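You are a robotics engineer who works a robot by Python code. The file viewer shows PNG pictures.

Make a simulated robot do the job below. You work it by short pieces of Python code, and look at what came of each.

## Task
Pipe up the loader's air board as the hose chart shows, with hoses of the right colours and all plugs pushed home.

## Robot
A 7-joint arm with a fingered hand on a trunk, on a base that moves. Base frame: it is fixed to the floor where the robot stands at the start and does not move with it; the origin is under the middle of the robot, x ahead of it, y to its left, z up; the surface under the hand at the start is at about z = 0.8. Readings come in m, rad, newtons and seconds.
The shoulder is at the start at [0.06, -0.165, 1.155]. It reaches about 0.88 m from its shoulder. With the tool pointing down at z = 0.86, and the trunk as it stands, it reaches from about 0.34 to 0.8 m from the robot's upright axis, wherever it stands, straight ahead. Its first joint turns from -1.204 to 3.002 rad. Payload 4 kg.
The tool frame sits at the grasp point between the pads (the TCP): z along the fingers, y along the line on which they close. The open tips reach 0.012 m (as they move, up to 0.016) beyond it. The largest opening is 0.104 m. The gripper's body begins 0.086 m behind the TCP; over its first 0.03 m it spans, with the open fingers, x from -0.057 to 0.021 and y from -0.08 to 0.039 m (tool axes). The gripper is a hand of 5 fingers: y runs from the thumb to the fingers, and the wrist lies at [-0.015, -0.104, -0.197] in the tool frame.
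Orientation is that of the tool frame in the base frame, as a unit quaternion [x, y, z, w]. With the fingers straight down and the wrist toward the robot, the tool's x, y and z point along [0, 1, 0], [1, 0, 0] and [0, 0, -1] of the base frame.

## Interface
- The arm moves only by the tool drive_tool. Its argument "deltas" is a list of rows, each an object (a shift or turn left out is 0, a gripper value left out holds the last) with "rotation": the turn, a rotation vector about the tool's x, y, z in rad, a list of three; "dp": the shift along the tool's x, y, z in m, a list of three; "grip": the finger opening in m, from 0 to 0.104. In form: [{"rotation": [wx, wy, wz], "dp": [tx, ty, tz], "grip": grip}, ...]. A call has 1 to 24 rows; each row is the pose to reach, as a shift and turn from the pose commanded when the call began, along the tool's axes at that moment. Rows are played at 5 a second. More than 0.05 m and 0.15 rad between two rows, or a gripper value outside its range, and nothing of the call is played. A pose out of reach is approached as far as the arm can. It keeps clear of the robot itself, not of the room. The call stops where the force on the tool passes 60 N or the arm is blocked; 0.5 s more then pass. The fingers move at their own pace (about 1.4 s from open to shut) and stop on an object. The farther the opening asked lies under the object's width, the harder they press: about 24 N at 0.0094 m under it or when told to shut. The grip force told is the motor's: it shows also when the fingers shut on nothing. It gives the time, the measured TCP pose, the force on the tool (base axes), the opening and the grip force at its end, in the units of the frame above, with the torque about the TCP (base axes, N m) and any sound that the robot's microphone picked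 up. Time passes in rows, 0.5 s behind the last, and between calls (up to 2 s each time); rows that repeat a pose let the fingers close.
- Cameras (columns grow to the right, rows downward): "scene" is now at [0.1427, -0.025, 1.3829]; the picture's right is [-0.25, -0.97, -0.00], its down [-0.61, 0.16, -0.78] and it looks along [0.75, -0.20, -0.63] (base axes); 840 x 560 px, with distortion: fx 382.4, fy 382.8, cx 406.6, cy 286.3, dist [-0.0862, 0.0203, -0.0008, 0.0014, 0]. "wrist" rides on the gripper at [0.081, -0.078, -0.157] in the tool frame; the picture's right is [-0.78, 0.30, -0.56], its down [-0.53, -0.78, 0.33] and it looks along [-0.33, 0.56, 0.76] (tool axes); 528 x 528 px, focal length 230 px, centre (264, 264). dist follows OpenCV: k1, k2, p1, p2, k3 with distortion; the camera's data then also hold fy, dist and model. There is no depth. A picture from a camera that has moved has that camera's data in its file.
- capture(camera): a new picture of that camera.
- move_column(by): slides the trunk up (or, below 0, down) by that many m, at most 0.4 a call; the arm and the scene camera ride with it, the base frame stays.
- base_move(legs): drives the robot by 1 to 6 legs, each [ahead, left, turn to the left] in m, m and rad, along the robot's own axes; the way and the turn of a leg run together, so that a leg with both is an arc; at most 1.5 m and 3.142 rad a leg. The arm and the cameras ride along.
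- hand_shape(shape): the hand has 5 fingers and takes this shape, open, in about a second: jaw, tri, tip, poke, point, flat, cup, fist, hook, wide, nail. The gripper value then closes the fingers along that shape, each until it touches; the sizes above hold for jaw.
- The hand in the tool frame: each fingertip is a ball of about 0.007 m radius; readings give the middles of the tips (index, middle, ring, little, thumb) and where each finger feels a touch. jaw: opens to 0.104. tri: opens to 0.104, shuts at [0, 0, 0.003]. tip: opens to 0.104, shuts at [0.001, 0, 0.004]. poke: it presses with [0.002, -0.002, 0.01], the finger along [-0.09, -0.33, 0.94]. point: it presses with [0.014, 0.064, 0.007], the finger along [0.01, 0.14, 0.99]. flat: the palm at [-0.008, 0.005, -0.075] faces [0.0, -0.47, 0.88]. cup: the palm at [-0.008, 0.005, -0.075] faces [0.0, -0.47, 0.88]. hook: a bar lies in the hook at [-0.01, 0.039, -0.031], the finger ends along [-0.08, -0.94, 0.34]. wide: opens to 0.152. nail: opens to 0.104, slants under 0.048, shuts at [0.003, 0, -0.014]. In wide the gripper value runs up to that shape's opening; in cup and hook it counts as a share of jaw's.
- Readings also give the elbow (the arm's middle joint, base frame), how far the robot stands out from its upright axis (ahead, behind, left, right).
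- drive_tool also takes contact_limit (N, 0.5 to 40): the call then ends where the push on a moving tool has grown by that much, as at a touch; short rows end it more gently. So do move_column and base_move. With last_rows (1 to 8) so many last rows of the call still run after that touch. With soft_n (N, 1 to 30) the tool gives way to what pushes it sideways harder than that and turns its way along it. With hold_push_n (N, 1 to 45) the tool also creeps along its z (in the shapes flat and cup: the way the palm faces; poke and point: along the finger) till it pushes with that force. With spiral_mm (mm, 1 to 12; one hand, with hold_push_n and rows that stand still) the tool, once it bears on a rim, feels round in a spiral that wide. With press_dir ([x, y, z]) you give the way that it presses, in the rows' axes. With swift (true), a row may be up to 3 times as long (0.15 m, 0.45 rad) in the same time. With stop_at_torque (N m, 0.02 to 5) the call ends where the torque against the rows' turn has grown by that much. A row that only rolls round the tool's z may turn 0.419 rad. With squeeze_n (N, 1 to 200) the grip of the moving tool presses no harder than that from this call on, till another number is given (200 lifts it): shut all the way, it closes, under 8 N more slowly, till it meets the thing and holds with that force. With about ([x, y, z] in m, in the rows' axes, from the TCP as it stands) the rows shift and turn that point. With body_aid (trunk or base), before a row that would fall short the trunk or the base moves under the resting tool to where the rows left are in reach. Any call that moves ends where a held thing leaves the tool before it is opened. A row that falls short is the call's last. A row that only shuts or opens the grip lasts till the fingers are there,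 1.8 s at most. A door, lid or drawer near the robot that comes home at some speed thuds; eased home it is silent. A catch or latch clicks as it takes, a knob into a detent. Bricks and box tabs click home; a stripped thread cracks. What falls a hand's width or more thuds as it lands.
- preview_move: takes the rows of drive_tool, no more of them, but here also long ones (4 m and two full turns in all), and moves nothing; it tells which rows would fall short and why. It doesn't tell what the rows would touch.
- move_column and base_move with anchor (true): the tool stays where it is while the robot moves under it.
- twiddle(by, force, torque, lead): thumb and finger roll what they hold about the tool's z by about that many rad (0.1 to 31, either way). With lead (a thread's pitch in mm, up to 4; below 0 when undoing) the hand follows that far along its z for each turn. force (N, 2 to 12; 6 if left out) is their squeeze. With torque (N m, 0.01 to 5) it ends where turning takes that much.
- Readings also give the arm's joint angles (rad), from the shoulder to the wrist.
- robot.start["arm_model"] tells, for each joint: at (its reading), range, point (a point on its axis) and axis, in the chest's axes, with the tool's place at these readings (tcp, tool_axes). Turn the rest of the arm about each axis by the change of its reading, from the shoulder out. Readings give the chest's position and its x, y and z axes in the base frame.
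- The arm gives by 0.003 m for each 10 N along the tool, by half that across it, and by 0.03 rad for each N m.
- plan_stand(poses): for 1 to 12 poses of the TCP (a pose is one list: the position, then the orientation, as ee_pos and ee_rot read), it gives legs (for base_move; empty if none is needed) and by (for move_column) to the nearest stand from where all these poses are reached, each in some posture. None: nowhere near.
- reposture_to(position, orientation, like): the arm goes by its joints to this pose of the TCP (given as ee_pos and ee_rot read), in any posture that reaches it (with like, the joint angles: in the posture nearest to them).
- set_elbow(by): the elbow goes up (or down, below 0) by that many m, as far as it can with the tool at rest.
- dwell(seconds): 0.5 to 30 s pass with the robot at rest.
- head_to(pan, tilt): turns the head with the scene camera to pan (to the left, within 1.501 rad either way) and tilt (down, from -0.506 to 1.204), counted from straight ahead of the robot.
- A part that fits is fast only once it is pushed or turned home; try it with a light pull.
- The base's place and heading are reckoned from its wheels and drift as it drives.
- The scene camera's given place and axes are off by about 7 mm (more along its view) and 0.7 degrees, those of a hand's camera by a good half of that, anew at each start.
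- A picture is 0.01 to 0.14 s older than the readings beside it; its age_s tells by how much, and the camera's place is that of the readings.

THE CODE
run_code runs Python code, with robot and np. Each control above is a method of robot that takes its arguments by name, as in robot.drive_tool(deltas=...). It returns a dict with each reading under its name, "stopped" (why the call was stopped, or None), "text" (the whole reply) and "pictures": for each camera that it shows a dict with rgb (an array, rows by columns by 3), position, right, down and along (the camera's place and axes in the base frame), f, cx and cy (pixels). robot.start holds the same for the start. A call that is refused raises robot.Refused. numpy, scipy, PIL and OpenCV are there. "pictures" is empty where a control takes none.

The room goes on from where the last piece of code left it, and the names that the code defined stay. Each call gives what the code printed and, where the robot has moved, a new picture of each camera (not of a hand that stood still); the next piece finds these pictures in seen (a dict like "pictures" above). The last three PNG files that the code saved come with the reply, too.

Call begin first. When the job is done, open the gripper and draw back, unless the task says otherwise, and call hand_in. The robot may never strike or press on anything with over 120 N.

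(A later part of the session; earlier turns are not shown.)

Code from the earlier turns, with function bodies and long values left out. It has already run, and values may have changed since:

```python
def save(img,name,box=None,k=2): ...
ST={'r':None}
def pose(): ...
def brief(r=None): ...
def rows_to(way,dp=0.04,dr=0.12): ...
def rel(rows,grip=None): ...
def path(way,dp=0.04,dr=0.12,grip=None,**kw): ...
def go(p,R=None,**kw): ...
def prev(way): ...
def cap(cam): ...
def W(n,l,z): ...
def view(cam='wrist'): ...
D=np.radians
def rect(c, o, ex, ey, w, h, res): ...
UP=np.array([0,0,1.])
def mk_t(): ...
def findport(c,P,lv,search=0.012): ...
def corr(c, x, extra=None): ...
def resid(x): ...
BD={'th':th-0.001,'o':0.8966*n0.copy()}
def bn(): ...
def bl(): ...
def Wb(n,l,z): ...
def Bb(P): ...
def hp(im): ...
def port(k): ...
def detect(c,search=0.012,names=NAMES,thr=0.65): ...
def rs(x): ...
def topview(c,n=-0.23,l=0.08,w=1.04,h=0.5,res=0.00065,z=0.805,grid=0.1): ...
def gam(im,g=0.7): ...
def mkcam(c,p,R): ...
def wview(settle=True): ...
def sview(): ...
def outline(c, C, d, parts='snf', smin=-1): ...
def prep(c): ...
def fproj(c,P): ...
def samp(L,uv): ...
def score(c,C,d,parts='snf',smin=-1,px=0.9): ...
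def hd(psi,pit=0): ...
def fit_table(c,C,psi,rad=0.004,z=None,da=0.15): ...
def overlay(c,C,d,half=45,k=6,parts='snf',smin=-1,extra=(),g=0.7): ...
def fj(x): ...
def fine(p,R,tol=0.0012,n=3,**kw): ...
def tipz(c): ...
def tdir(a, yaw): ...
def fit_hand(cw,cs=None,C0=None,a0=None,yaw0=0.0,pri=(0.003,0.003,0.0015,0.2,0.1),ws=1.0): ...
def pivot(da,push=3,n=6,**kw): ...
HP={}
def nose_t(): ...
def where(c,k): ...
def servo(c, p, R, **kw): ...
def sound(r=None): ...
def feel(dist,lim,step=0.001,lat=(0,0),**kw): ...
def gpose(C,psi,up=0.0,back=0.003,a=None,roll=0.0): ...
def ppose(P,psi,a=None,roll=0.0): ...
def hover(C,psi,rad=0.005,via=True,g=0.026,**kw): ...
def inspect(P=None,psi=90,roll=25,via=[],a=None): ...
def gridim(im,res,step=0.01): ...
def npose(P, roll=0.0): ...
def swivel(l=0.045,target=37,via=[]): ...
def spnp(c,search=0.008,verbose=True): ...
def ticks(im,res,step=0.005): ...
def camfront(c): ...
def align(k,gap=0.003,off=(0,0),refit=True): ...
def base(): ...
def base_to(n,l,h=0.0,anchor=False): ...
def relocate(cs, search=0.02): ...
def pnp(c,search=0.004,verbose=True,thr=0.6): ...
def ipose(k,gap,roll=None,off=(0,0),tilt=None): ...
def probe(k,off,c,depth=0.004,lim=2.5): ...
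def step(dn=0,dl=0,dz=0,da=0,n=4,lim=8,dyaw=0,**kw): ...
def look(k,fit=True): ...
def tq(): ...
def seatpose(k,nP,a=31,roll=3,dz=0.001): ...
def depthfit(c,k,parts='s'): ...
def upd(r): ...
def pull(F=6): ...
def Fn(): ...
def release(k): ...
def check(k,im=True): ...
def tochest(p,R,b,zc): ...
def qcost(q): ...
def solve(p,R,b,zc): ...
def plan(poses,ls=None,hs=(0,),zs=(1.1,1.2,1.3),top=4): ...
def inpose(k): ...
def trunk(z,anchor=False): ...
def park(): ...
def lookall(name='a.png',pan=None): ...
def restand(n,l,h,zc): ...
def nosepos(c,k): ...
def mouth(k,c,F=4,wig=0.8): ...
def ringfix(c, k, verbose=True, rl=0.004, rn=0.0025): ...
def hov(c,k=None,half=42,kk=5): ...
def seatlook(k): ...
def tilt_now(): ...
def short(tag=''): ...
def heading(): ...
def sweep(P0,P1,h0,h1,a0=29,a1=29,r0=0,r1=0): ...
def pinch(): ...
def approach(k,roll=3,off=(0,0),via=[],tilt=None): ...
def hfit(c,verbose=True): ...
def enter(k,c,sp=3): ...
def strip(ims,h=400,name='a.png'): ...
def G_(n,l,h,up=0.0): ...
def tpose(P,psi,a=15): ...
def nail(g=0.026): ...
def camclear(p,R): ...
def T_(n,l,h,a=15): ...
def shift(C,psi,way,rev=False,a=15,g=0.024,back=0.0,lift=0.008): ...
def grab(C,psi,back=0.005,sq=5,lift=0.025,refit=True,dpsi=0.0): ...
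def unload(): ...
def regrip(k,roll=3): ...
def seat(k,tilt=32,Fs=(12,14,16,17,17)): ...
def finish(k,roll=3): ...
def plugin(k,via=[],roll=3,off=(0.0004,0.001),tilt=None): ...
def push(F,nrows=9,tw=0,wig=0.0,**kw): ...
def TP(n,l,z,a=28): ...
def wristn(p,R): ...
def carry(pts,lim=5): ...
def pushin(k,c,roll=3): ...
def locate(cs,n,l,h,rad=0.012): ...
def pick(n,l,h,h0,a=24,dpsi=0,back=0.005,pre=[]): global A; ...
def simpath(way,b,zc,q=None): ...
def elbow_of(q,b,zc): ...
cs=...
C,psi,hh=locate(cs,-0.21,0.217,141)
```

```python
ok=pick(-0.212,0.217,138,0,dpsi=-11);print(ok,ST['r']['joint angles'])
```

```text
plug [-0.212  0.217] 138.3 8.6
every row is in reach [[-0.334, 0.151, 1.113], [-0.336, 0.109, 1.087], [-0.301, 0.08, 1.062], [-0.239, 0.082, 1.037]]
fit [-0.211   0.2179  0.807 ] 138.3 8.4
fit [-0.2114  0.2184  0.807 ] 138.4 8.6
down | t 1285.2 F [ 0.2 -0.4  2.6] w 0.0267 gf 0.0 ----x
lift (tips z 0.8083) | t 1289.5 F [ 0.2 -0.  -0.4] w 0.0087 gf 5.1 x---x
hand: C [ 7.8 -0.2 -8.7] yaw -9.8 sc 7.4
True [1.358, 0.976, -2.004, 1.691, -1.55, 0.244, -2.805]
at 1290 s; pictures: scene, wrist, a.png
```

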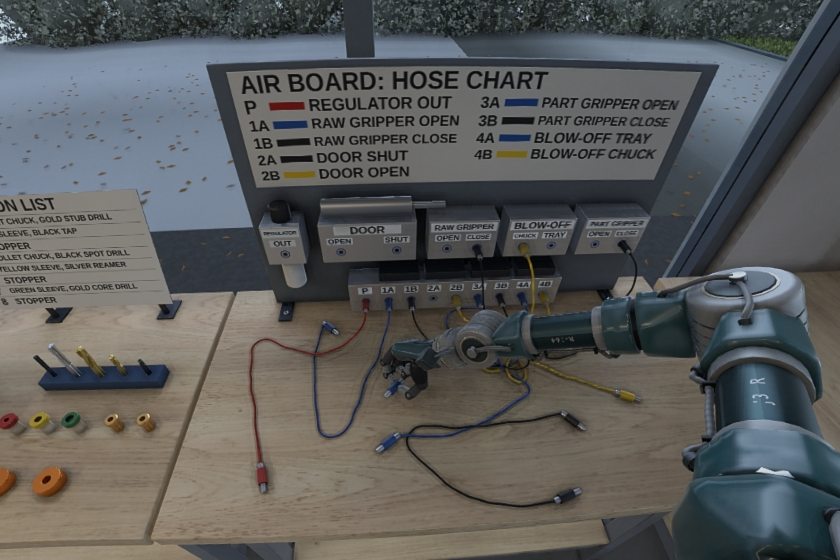

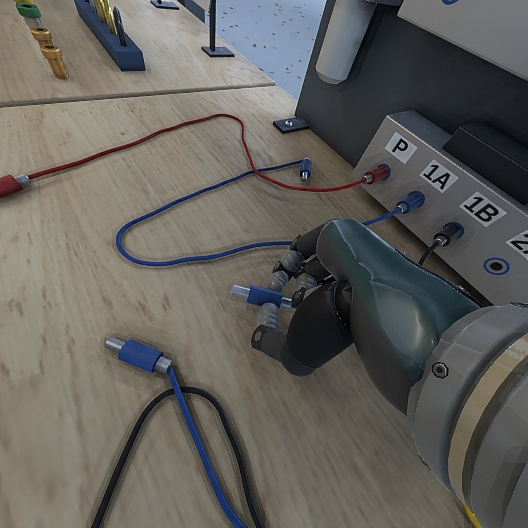

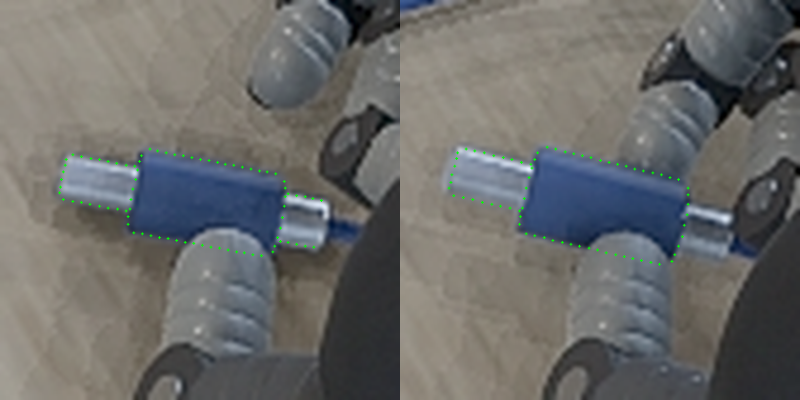

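```python
pts=[(-0.22,0.16,0.88,108),(-0.21,0.11,0.92,72),(-0.19,0.04,0.95,36),(-0.17,-0.06,0.96,8),(-0.14,-0.14,0.975,0),(-0.095,-0.2,0.99,0)]
t=prev([ppose(Wb(n,l,z),BD['th']+D(h),D(27)) for n,l,z,h in pts]+[inpose('POPEN')]);print(t.split('\n')[0])
if t.startswith('every'):
    ok=carry(pts,lim=3.5);print(ok,ST['r']['joint angles'])
    c=pnp(wview());hfit(c);where(c,'POPEN');strip([hov(c,'POPEN')],400,'a.png')
```

```text
every row is in reach
at -0.22,0.16,0.88,108 | t 1290.9 F [-0.2 -0.8 -0.8] w 0.0087 gf 5.5 x---x
at -0.21,0.11,0.92,72 | t 1292.8 F [ 0.9 -0.1  0.1] w 0.0087 gf 5.3 x---x
at -0.19,0.04,0.95,36 | t 1295.4 F [ 0.5 -0.3 -1. ] w 0.0087 gf 5.5 x---x
at -0.17,-0.06,0.96,8 | t 1296.8 F [ 0.8 -0.2  0.6] w 0.0086 gf 5.5 x---x
at -0.14,-0.14,0.975,0 | t 1298.2 F [-0.2 -0.  -0.4] w 0.0085 gf 5.3 x---x
at -0.095,-0.2,0.99,0 | t 1299.6 F [-0.6  0.8  0. ] w 0.008 gf 5.3 x---x
True [1.143, 1.37, -1.304, 1.614, -2.456, 1.429, -0.803]
pnp 1 dx mm [ 1.4 -0.4  0.7] rms 0.02
hand: C [ 8.5  0.3 -8.5] yaw 1.3 sc 7.2
nose vs POPEN: n,l,z mm [-58.    4.7   2.7] yaw -1.2 pitch 6.0
at 1300 s; pictures: scene, wrist, a.png
```

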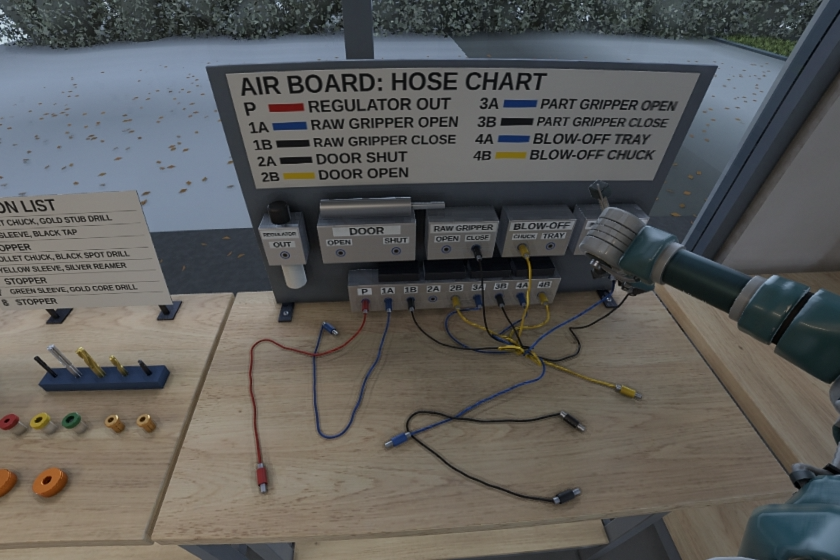

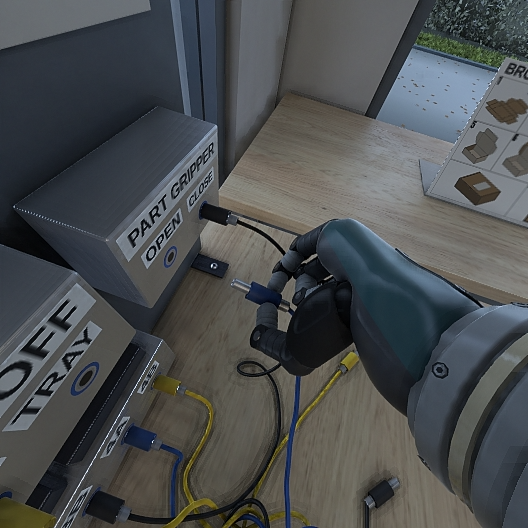

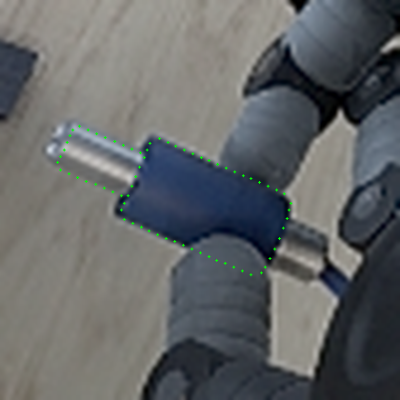

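```python
ok=carry([(-0.085,-0.212,1.015,0)],lim=4)
c,ims=approach('POPEN',5,(0.0004,0.001),[],None);short('appr');print(ST['r']['joint angles']);strip(ims,450,'a.png')
```

```text
at -0.085,-0.212,1.015,0 | t 1300.8 F [-0.2  0.7 -0.4] w 0.008 gf 5.4 x---x
pnp 2 dx mm [ 0.2 -1.2 -0.3] rms 0.02
hand: C [ 7.9  0.2 -8.7] yaw -0.2 sc 7.4
nose vs POPEN: n,l,z mm [-33.5  -0.3   1. ] yaw 0.9 pitch 6.0
ring score 0.184 dl,dn 0.0 -0.0
nose vs POPEN: n,l,z mm [-13.1   2.2   0.5] yaw 1.8 pitch 6.3
ring score 0.126 dl,dn 1.2 -1.5
nose vs POPEN: n,l,z mm [-3.7 -0.4 -0.4] yaw -1.5 pitch 6.0
ring score 0.113 dl,dn 0.8 -0.8
nose vs POPEN: n,l,z mm [-4.2  1.1  0.8] yaw -0.1 pitch 5.9
cam front -0.0176
appr | t 1306.8 F [-0.6  0.5 -0.8] w 0.0087 gf 9.1 x---x
[1.253, 1.234, -1.346, 1.344, -2.361, 1.356, -0.902]
at 1307 s; pictures: scene, wrist, a.png
```

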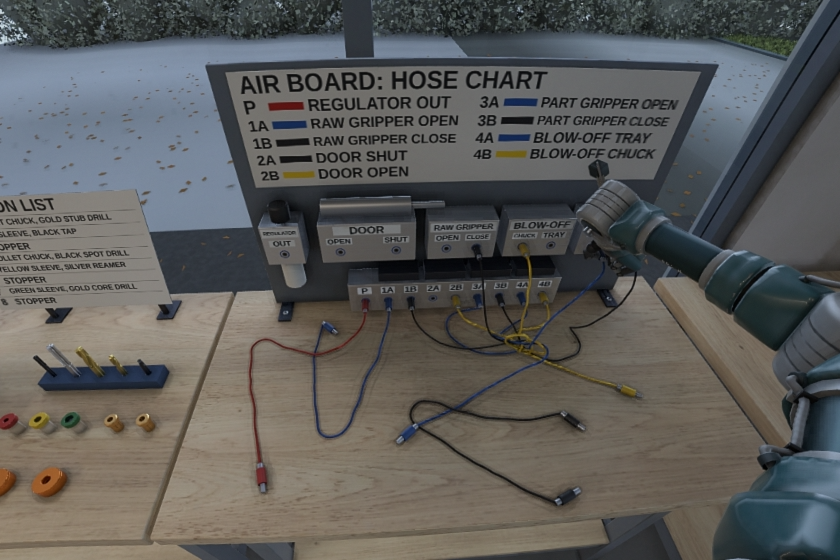

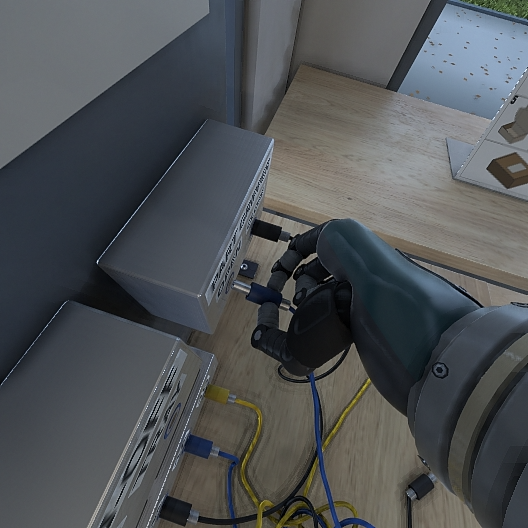

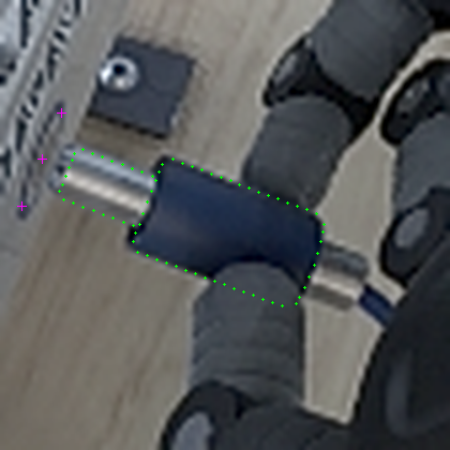

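```python
pushin('POPEN',c,5)
```

```text
feel moved [ 2.5 -1.   3. ] stop=False | t 1308.0 F [-1.5  1.2 -0.5] w 0.0078 gf 10.7 x---x
   >> 1323.5 the tool went since the first touch: [0.0092, -0.0029, -0.0007]
stopped in row 4: it sank and bears again, or is held from two sides; the commanded pose i | t 1323.5 F [-5.6  0.7 -1.3] w 0.0075 gf 23.9 x---x
hand: C [ 9.5  2.8 -8.1] yaw 2.5 sc 4.1
nose vs POPEN: n,l,z mm [ 5.6 -3.7  6.2] yaw -4.2 pitch 13.7
   gap 11.8 sc 3.4 pinch [-27.9   1.8   1.7] tq [-0.   -0.07 -0.01] cam -0.0336
step [ 0.2 -0.1 -0.2] stop=False | t 1325.7 F [-3.8  2.  -1.6] w 0.0074 gf 24.5 x---x
push 12: [16.9 -0.8  1.6]  | t 1329.5 F [-12.    2.   -1.5] w 0.0 gf 23.8 -x---
   gap -0.6 sc 3.4 pinch [-9.4  0.8  3. ] tq [0.01 0.01 0.05] cam -0.0146
   gap 2.2 sc 3.4 pinch [-8.8  0.7  3. ] tq [0.01 0.01 0.05] cam -0.0139
NO SNAP
POPEN NOT DONE
at 1330 s; pictures: scene, wrist, a.png
```

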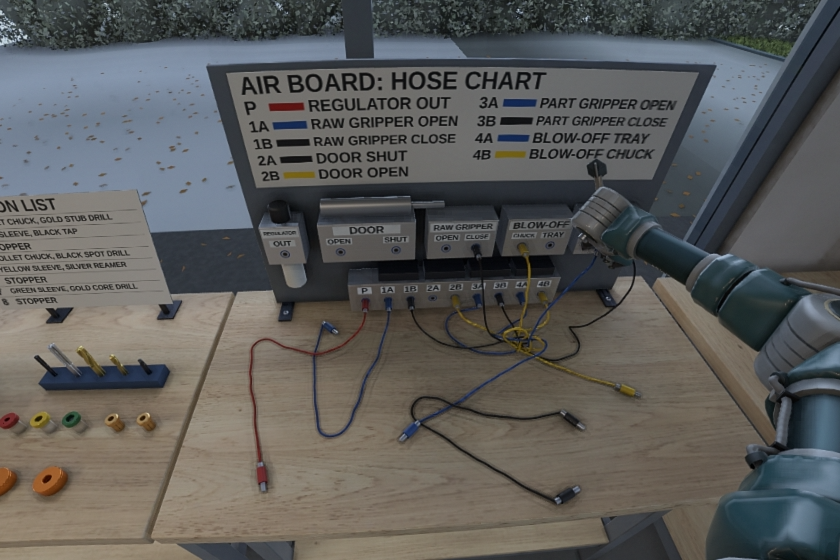

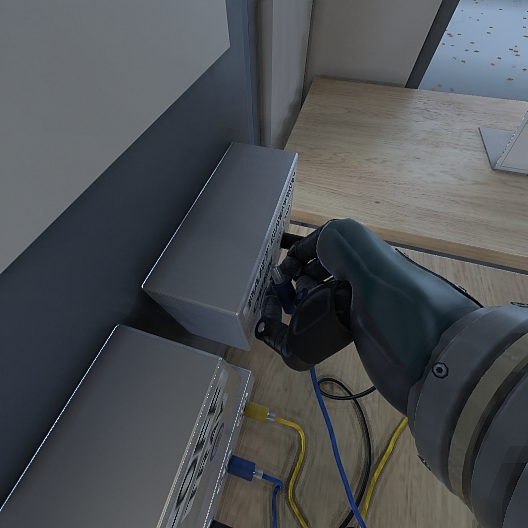

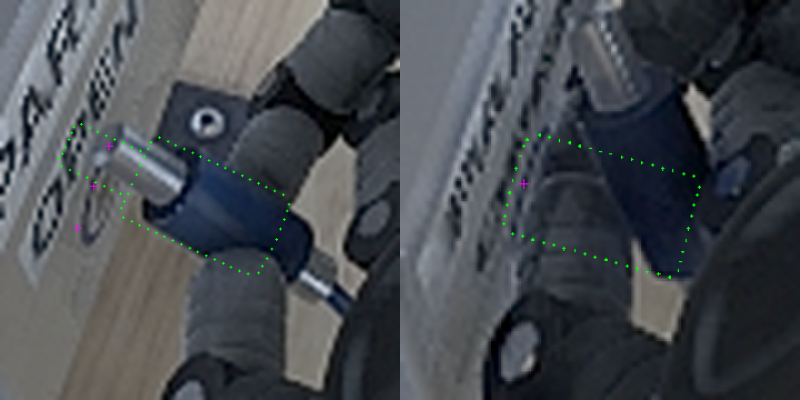

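```python
c=wview(False);save(gam(c['rgb'][210:370,210:370]),'a.png',k=6)
print(ST['r']['text'])
print(tilt_now())
```

```text
t: 1329.5
ee_pos: [0.8169, -0.4246, 0.9766]
ee_rot: [0.943, -0.138, 0.304, 0.001]
ft_force: [-11.1, 4.9, -1.5]
torque: [-0.06, -0.15, 0.04]
gripper_width: 0.0
grip_force: 23.8
shape: nail
fingertips: [[0.0054, 0.0017, -0.0144], [-0.0085, -0.0019, -0.0604], [-0.0251, -0.0029, -0.066], [-0.0374, -0.0048, -0.071], [0.0027, -0.0071, -0.0162]]
touch: [-, [-0.0073, 0.0035, -0.0325], -, -, -]
joint angles: [1.204, 1.194, -1.311, 1.278, -2.463, 1.23, -0.815]
elbow: [0.4024, -0.301, 1.1765]
joints allow a turn about the tool's z of: [1.222, -0.873]
trunk travel left (down, up): [-0.719, 0.191]
robot x, y, heading: [0.2087, 0.1729, -0.005]
stands out: [0.623, 0.24, 0.24, 0.642]
chest position: [0.2093, 0.1673, 1.224]
chest axes: [[1.0, -0.0029, 0.0001], [0.0029, 1.0, 0.0032], [-0.0001, -0.0032, 1.0]]
head pan, tilt: [-0.304, 0.752]
35.194708108549804
at 1330 s; pictures: a.png
```

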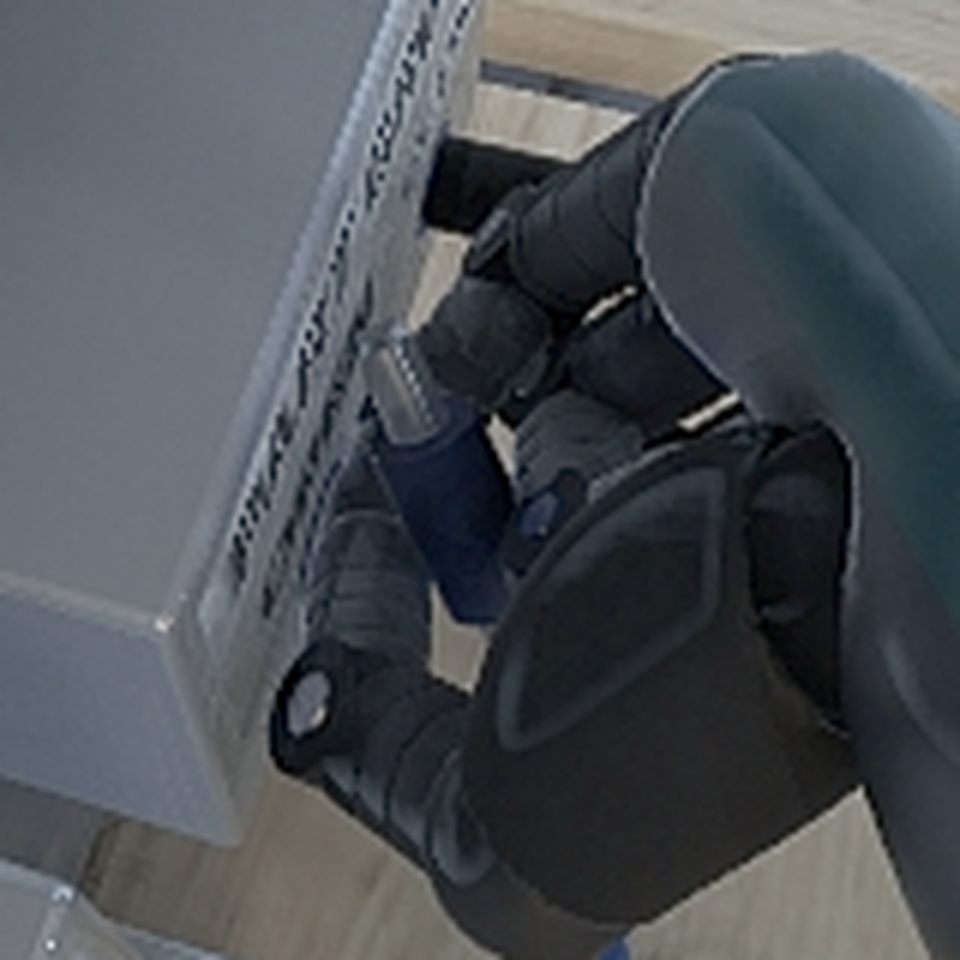

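```python
ims=[]
for d in (0.004,0.004,0.008):
    p,R=pose();go(p-d*bn(),R,dp=0.001);short('back')
    c=wview(False);ims.append(gam(c['rgb'][210:370,210:370]))
strip(ims,450,'a.png')
```

```text
back | t 1330.6 F [-4.9 -0.5  0.9] w 0.0 gf 23.9 -x---
back | t 1331.7 F [ 0.2 -0.  -0.1] w 0.0 gf 16.7 -x---
back | t 1333.7 F [-0.2 -0.5  0.1] w 0.0 gf 17.1 -x---
at 1334 s; pictures: scene, wrist, a.png
```

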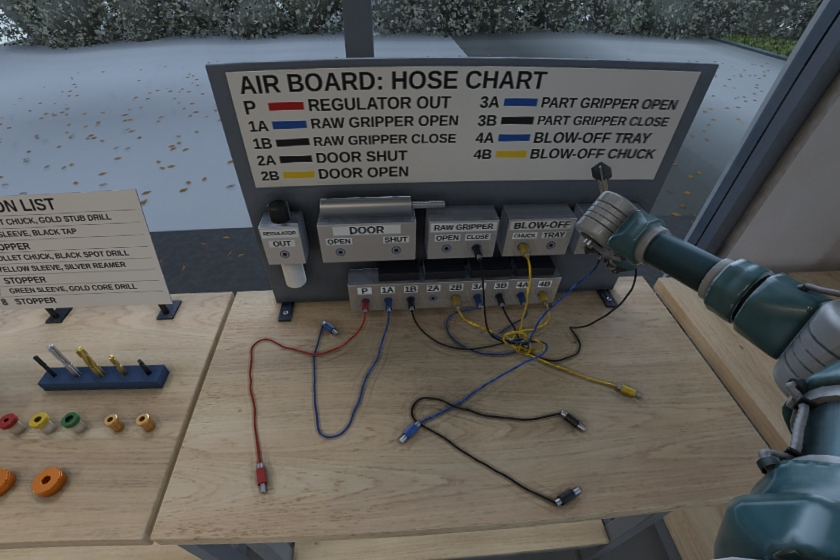

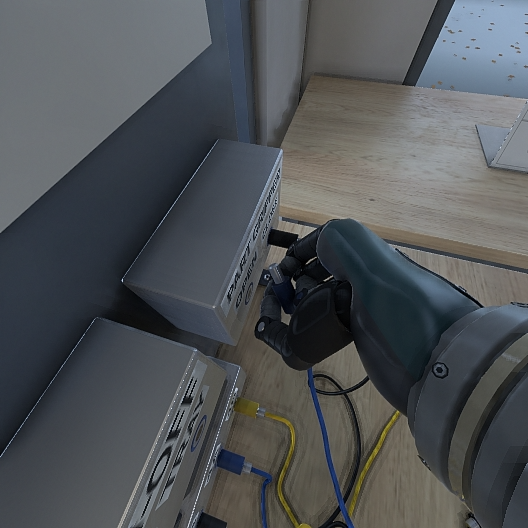

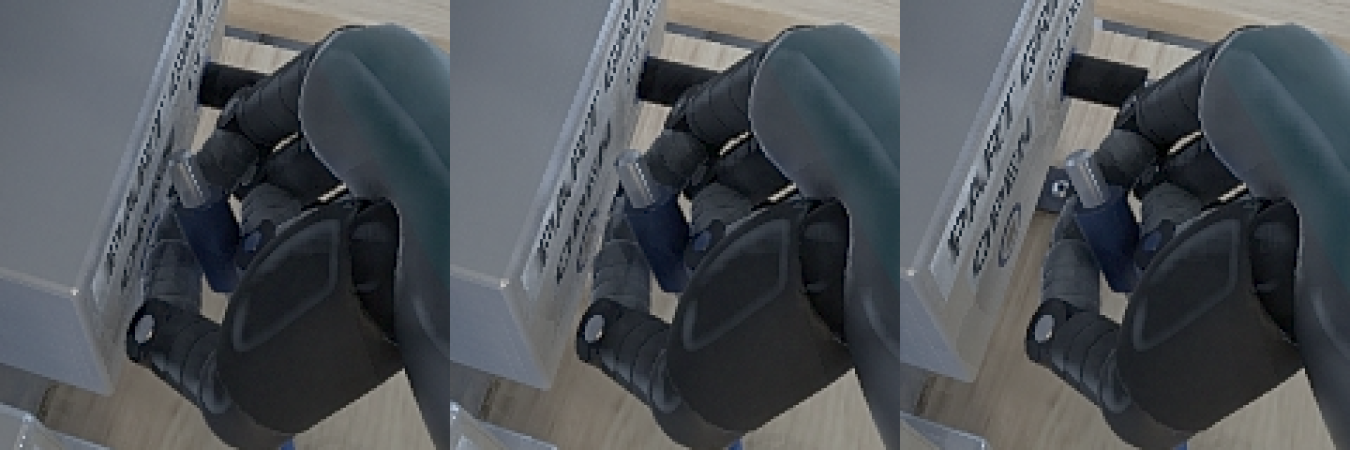

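```python
way=[ppose(Wb(n,l,z),BD['th']+D(h),D(a)) for n,l,z,h,a in [(-0.07,-0.195,0.975,0,30),(-0.14,-0.17,0.94,-10,24),(-0.22,-0.17,0.90,-45,22),(-0.29,-0.185,0.865,-85,22),(-0.325,-0.195,0.84,-118,22)]]
print(prev(way).split('\n')[0],[wristn(*w).tolist() for w in way])
ims=[]
for w in way:
    ok=go(*w,dp=0.012,dr=0.06);short('down');c=wview(False);ims.append(gam(c['rgb'][210:370,210:370]))
    if not ok:break
strip(ims,300,'a.png')
```

```text
every row is in reach [[-0.177, -0.092, 1.124], [-0.211, -0.053, 1.1], [-0.207, -0.037, 1.063], [-0.195, -0.091, 1.028], [-0.194, -0.168, 1.003]]
down | t 1335.3 F [-0.5 -0.4 -0.3] w 0.0 gf 16.6 -x---
down | t 1337.2 F [-0.9 -0.2 -0.1] w 0.0 gf 16.6 -x---
down | t 1339.8 F [-0.2 -1.3  0. ] w 0.0 gf 16.6 -x---
down | t 1342.6 F [ 0.4 -0.2 -1.2] w 0.0 gf 16.1 -x---
down | t 1345.0 F [ 0.3 -0.7  0.6] w 0.0 gf 17.2 -x---
at 1345 s; pictures: scene, wrist, a.png
```

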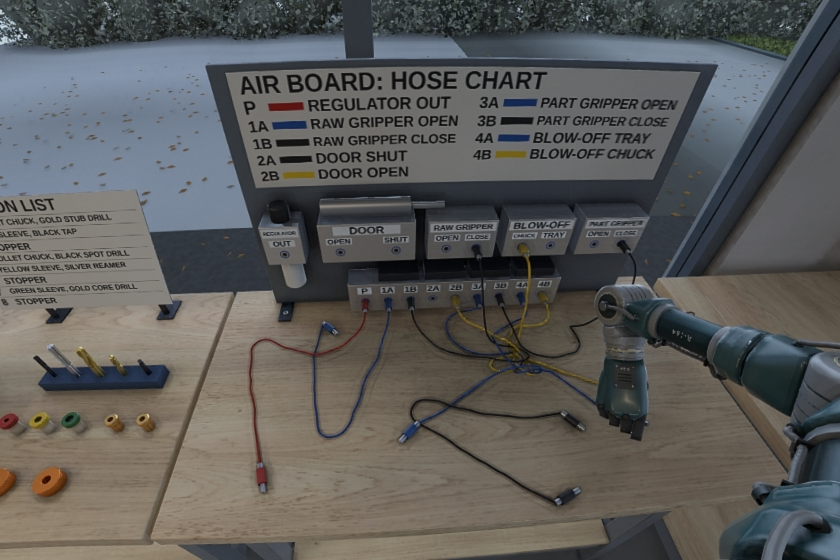

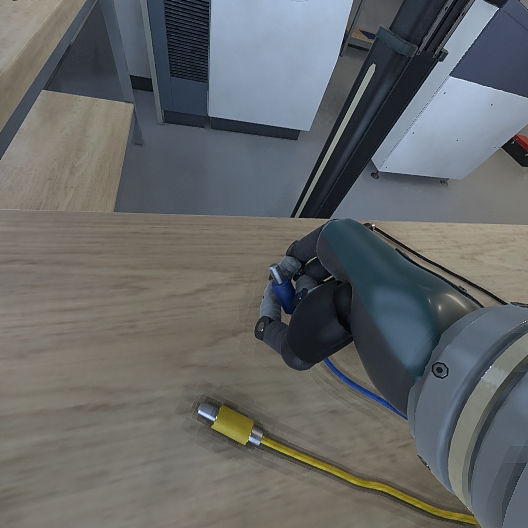

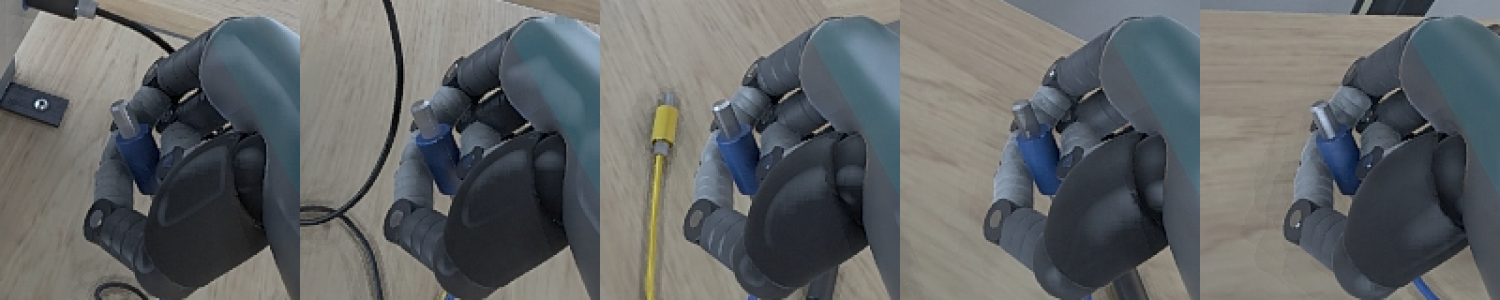

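```python
p,R=pose();go(p-0.012*UP,R,dp=0.006,contact_limit=2)
p,R=pose();upd(robot.drive_tool(deltas=rel(rows_to([(p+(0.810-pinch()[2])*UP,R)],0.002)),contact_limit=1.5));short('touch');print(pinch()[2])
upd(robot.drive_tool(deltas=[{'grip':0.012}]));upd(robot.drive_tool(deltas=[{'grip':0.028}]));short('open')
c=wview(False);i1=gam(c['rgb'][210:370,210:370])
p,R=pose();go(p+0.03*UP,R,dp=0.008)
c=wview(False);strip([i1,gam(c['rgb'][210:370,210:370])],400,'b.png')
```

```text
touch | t 1348.7 F [-0.9 -0.  -0.3] w 0.0 gf 17.1 -x---
0.8103154538473938
open | t 1351.7 F [ 0.4 -0.1  0.4] w 0.0272 gf 0.1 -x---
at 1353 s; pictures: scene, wrist, b.png
```

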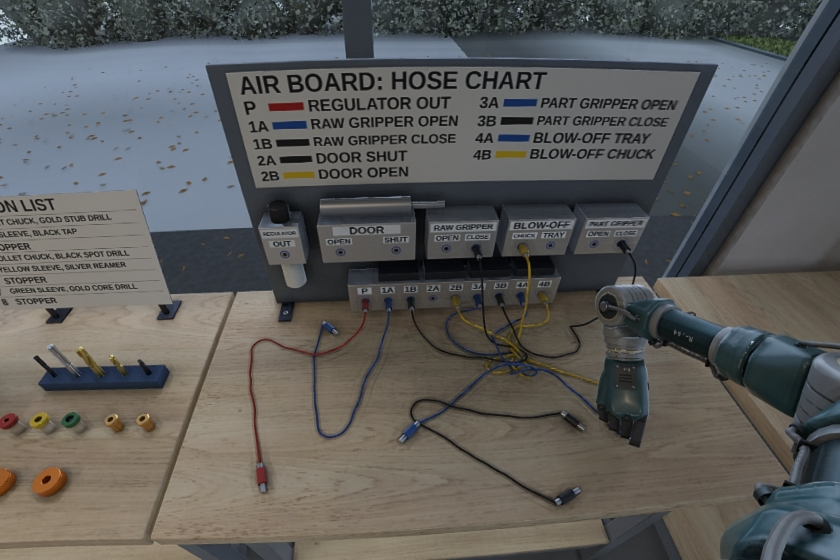

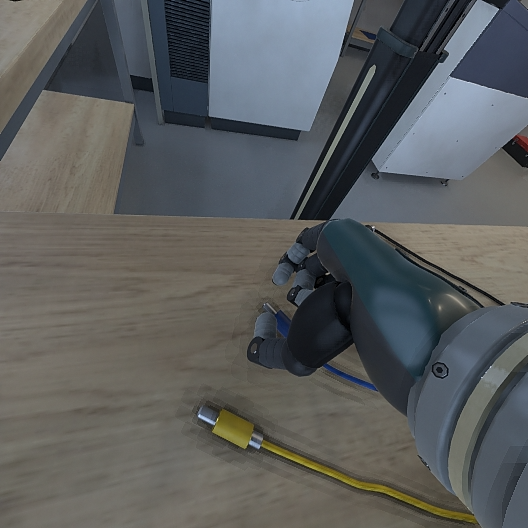

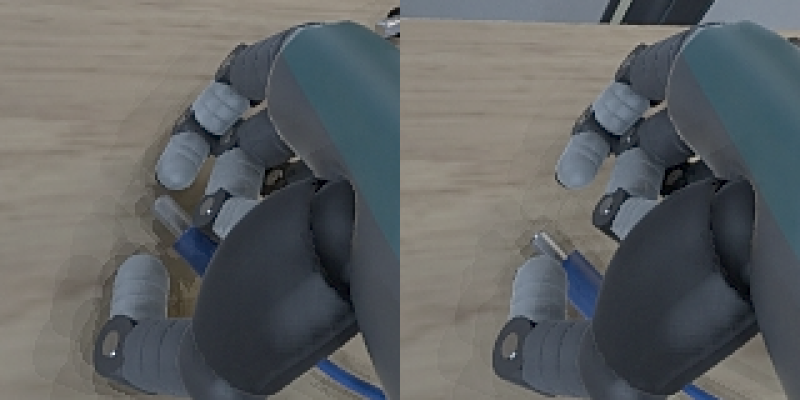

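```python
go(*ppose(Wb(-0.33,-0.33,0.92),BD['th']+D(-100),D(24)))
cs=lookall()
```

```text
at 1354 s; pictures: scene, wrist, a.png
```

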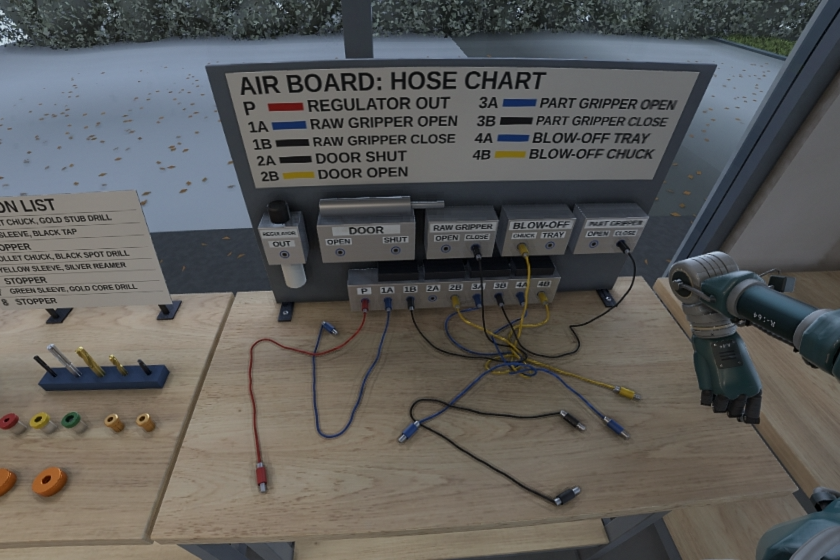

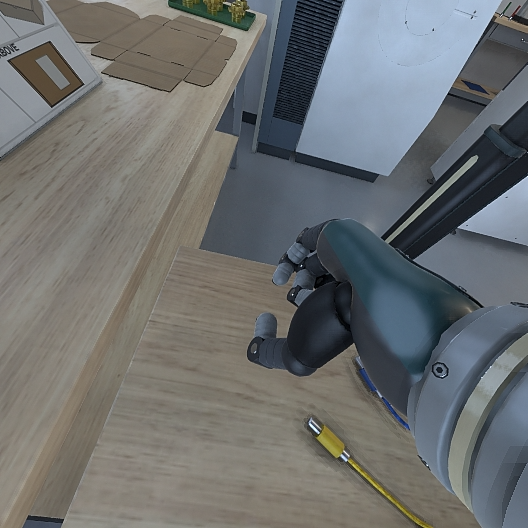

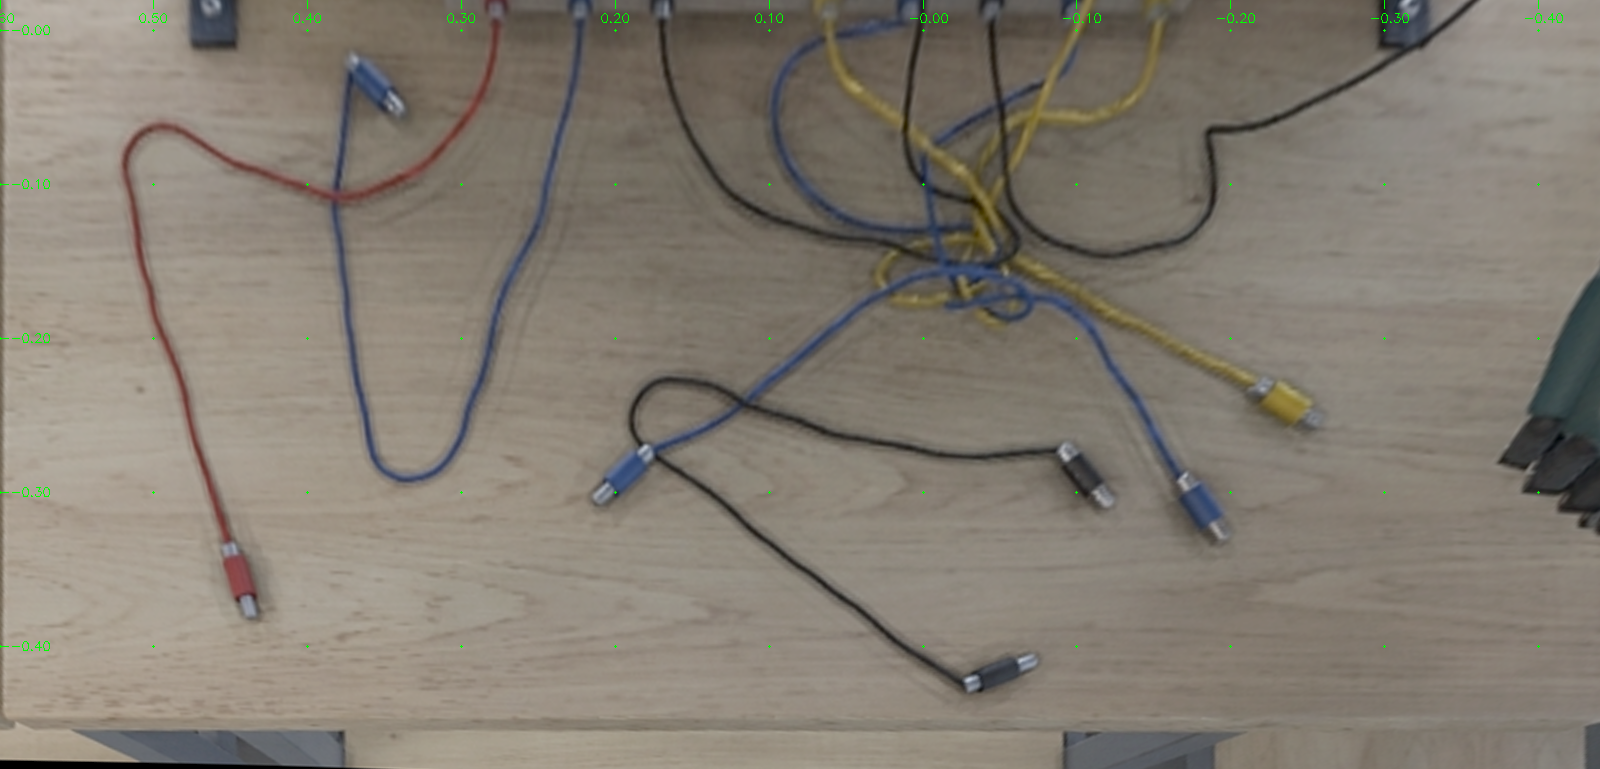

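```python
go(*ppose(Wb(-0.31,-0.2,0.92),BD['th']+D(-120),D(24)))
ok=pick(-0.289,-0.104,-141,-120,dpsi=4);print(ok,ST['r']['joint angles'])
if ok:
    for sq in (12,20):
        upd(robot.drive_tool(deltas=[{'grip':0.0}]*5,squeeze_n=sq));short(f'sq {sq}');hfit(wview(False))
```

```text
plug [-0.289 -0.103] -140.5 7.0
every row is in reach [[-0.152, -0.116, 1.037]]
fit [-0.2887 -0.1038  0.807 ] -140.2 7.2
fit [-0.2885 -0.1028  0.807 ] -140.0 6.8
down | t 1365.0 F [0.2 0.3 2.9] w 0.0261 gf 0.2 ----x
lift (tips z 0.8088) | t 1368.8 F [-0.1 -0.2  0.1] w 0.0074 gf 5.2 x---x
hand: C [ 4.9 -0.2 -9.8] yaw -2.2 sc 8.1
True [0.878, 1.1, -1.244, 1.164, -1.326, 1.812, 1.21]
sq 12 | t 1369.9 F [-0.2 -0.1 -0.2] w 0.0074 gf 5.6 x---x
hand: C [ 4.9 -0.2 -9.8] yaw -2.1 sc 7.8
sq 20 | t 1371.0 F [ 0.3 -0.  -0.2] w 0.0065 gf 8.7 x---x
hand: C [ 5.1 -0.5 -9.8] yaw -3.9 sc 8.2
at 1371 s; pictures: scene, wrist, a.png
```

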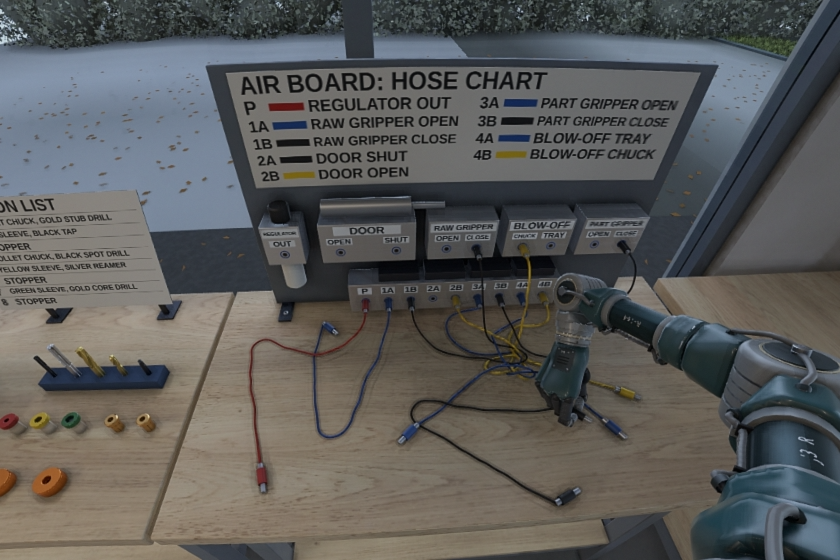

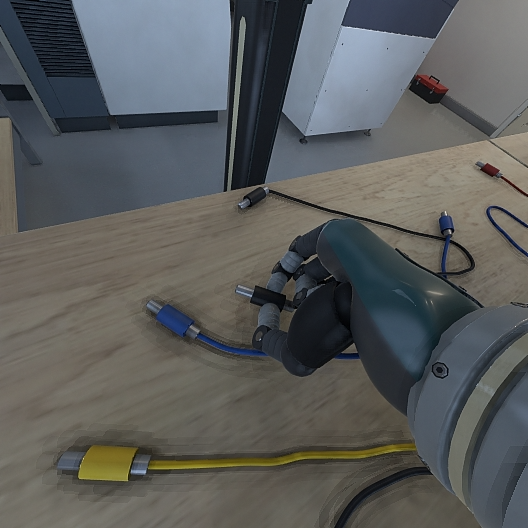

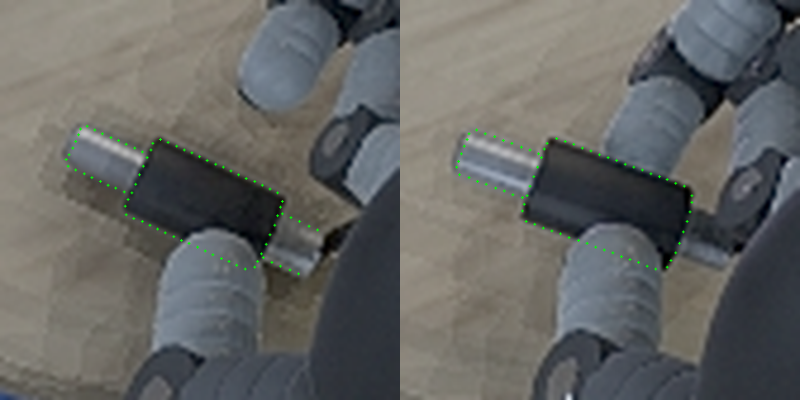

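```python
ims=[]
for sq in (30,40):
    upd(robot.drive_tool(deltas=[{'grip':0.0}]*5,squeeze_n=sq));short(f'sq {sq}');c=wview(False);hfit(c);ims.append(hov(c,kk=5))
strip(ims,400,'a.png')
```

```text
sq 30 | t 1372.1 F [-0.1  0.1 -0.2] w 0.0065 gf 10.8 x---x
hand: C [ 5.3 -0.3 -9.7] yaw -3.0 sc 7.7
sq 40 | t 1373.2 F [-0.  -0.3 -0.3] w 0.0065 gf 11.4 x---x
hand: C [ 5.3 -0.4 -9.7] yaw -2.4 sc 7.9
at 1373 s; pictures: scene, wrist, a.png
```

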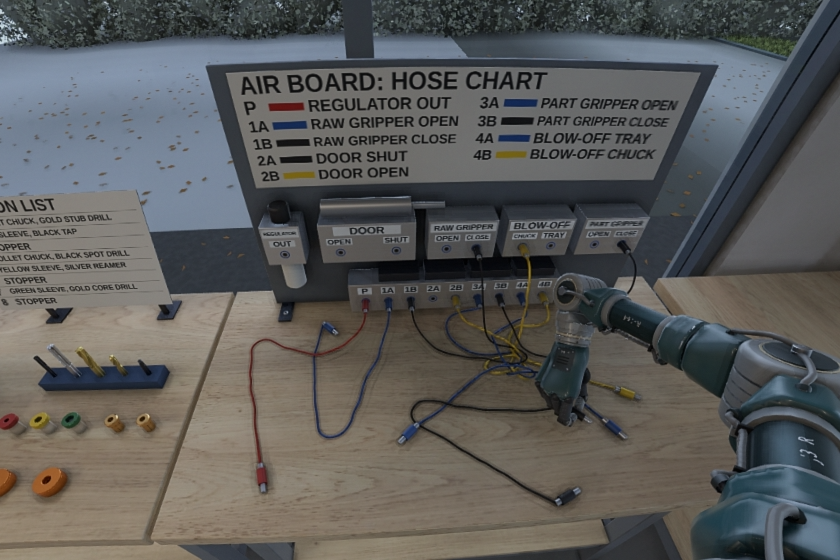

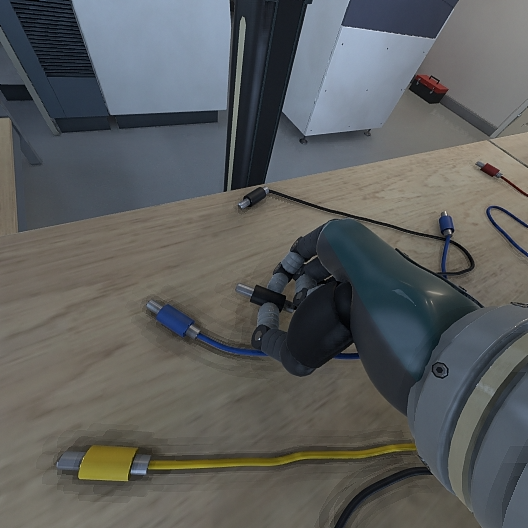

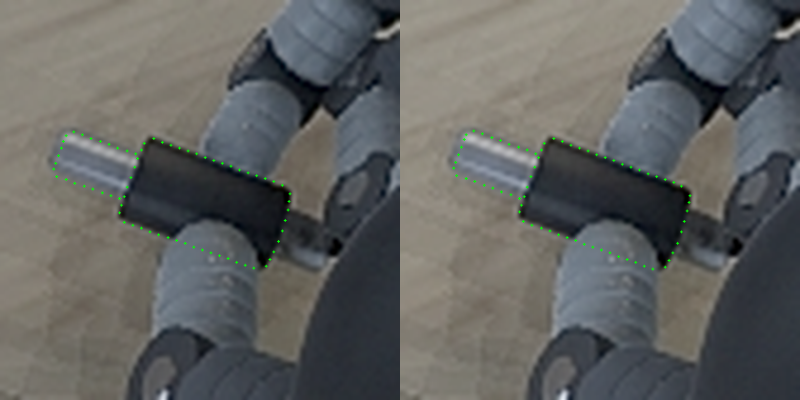

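```python
upd(robot.drive_tool(deltas=[{'grip':0.0}],squeeze_n=24))
pts=[(-0.29,-0.05,0.88,-108),(-0.27,0.03,0.90,-70),(-0.22,0.09,0.90,-32),(-0.13,0.13,0.88,0)]
t=prev([ppose(Wb(n,l,z),BD['th']+D(h),D(27)) for n,l,z,h in pts]+[inpose('2A')]);print(t.split('\n')[0])
if t.startswith('every'):
    ok=carry(pts,lim=3.5);print(ok,ST['r']['joint angles'])
    if ok:
        c,ims=approach('2A',8,(0.0004,0.001),[],None);short('appr');print(ST['r']['joint angles']);strip(ims,450,'a.png')
```

```text
every row is in reach
at -0.29,-0.05,0.88,-108 | t 1375.0 F [-0.2 -0.6 -0.2] w 0.0064 gf 11.1 x---x
at -0.27,0.03,0.9,-70 | t 1376.7 F [0.5 0.6 0. ] w 0.0064 gf 10.7 x---x
at -0.22,0.09,0.9,-32 | t 1378.6 F [-0.1  0.3  0.1] w 0.0064 gf 11.1 x---x
at -0.13,0.13,0.88,0 | t 1380.2 F [-0.3  0.8  0.7] w 0.0064 gf 10.3 x---x
True [1.543, 0.59, -2.112, 1.644, -2.164, 1.621, 0.058]
pnp: no ports
hand: C [ 5.  -0.1 -9.8] yaw -2.6 sc 6.7
nose vs 2A: n,l,z mm [-33.5  -2.    0.7] yaw -1.0 pitch 8.1
ring score 0.199 dl,dn -0.2 -0.8
nose vs 2A: n,l,z mm [-12.7   1.7  -0.5] yaw -0.7 pitch 8.2
ring score 0.166 dl,dn 0.2 -0.5
nose vs 2A: n,l,z mm [-4.9  0.6 -0.2] yaw -1.3 pitch 7.5
ring score 0.155 dl,dn -0.6 -1.0
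nose vs 2A: n,l,z mm [-4.7  0.5  0.9] yaw -1.2 pitch 8.0
cam front -0.019
appr | t 1385.6 F [-0.2  0.2  0.1] w 0.0064 gf 9.0 x---x
[1.499, 0.494, -2.147, 1.22, -2.07, 1.312, -0.086]
at 1386 s; pictures: scene, wrist, a.png
```

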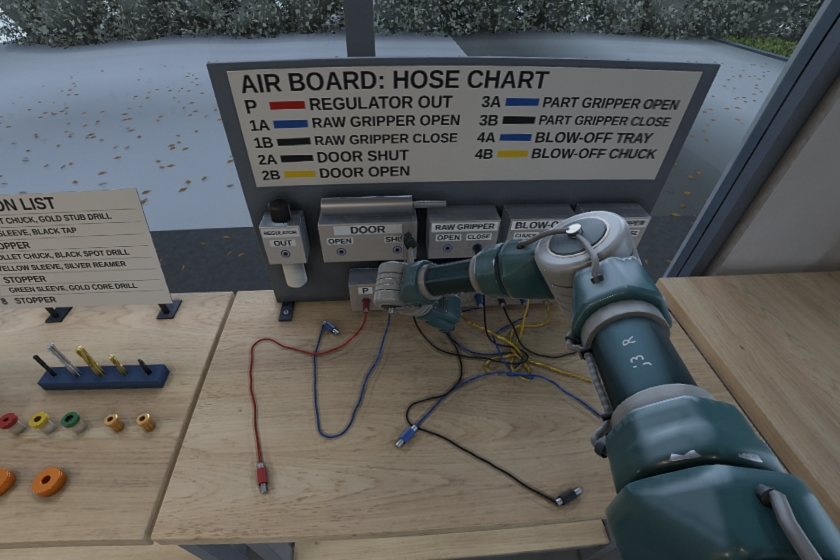

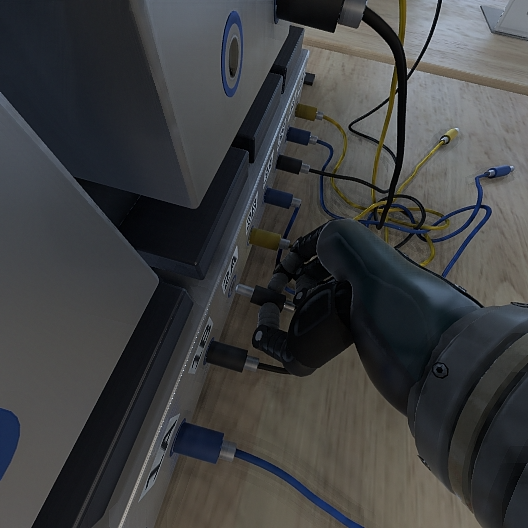

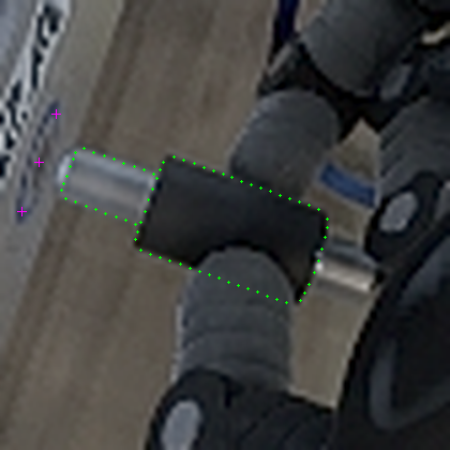

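```python
def pushin(k,c,roll=3):
    c,e=enter(k,c);ims=[hov(c,k)];ok=False
    g,sc=depthfit(c,k);print('after entry: gap',round(g*1e3,1),'sc',round(sc,1),'hand sc',round(HP['sc'],1))
    if e[0]>=0.002 and g<0.0108 and sc>3.9 and HP['sc']>4.8:
        ok,i2=finish(k,roll);ims+=i2[-2:]
    print(k,'OK' if ok else 'NOT DONE');strip(ims,400,'a.png');return ok
pushin('2A',c,8)
```

```text
feel moved [ 4.6 -0.2  1.4] stop=False | t 1387.1 F [-1.3 -0.3  1.1] w 0.0065 gf 10.8 x---x
   >> 1404.2 the tool went since the first touch: [0.0046, -0.0012, 0.0012]
None | t 1404.2 F [-5.4  0.7  0.7] w 0.0058 gf 23.7 x---x
hand: C [  3.9   0.7 -10.2] yaw -5.2 sc 6.2
nose vs 2A: n,l,z mm [5.5 1.4 4.7] yaw 2.6 pitch 12.7
after entry: gap 7.6 sc 5.9 hand sc 6.3
   gap 7.6 sc 5.7 pinch [-22.6   1.7   2.1] tq [0.   0.02 0.  ] cam -0.0223
step [ 0.5 -0.6  0.1] stop=False | t 1405.2 F [-7.9 -2.   0.1] w 0.0059 gf 23.9 x---x
push 12: [ 1.9 -0.2  1.4]  | t 1408.8 F [-11.9  -1.2   1.7] w 0.0064 gf 24.3 x---x
   gap 6.2 sc 6.4 pinch [-20.5   1.4   2.6] tq [-0.07  0.04  0.01] cam -0.0164
   >> 1412.4 heard: snap
push 14: [ 5.3 -0.2  0.5]  | t 1412.4 F [-11.1  -0.9   4.1] w 0.0068 gf 24.3 x---x
   gap 1.4 sc 6.0 pinch [-14.8   1.5   3.2] tq [-0.11  0.04 -0.01] cam -0.01
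push 15: [-0.7 -0.2  0.1]  | t 1414.5 F [-15.4  -1.4   3.8] w 0.0072 gf 23.9 x---x
   gap 1.6 sc 6.7 pinch [-14.7   1.8   3.2] tq [-0.1   0.07  0.02] cam -0.0105
step [-1.8  1.  -1.6] stop=False | t 1415.2 F [-2.6 -2.4  0.3] w 0.0068 gf 24.4 x---x
released | t 1418.8 F [ 0.1 -0.7  0.5] w 0.021 gf 0.1 
pnp 1 dx mm [ 0.3  0.3 -0.1] rms 0.01
CHECK 2A gap 0.6 sc 7.6
2A OK
at 1421 s; pictures: scene, wrist, a.png
```

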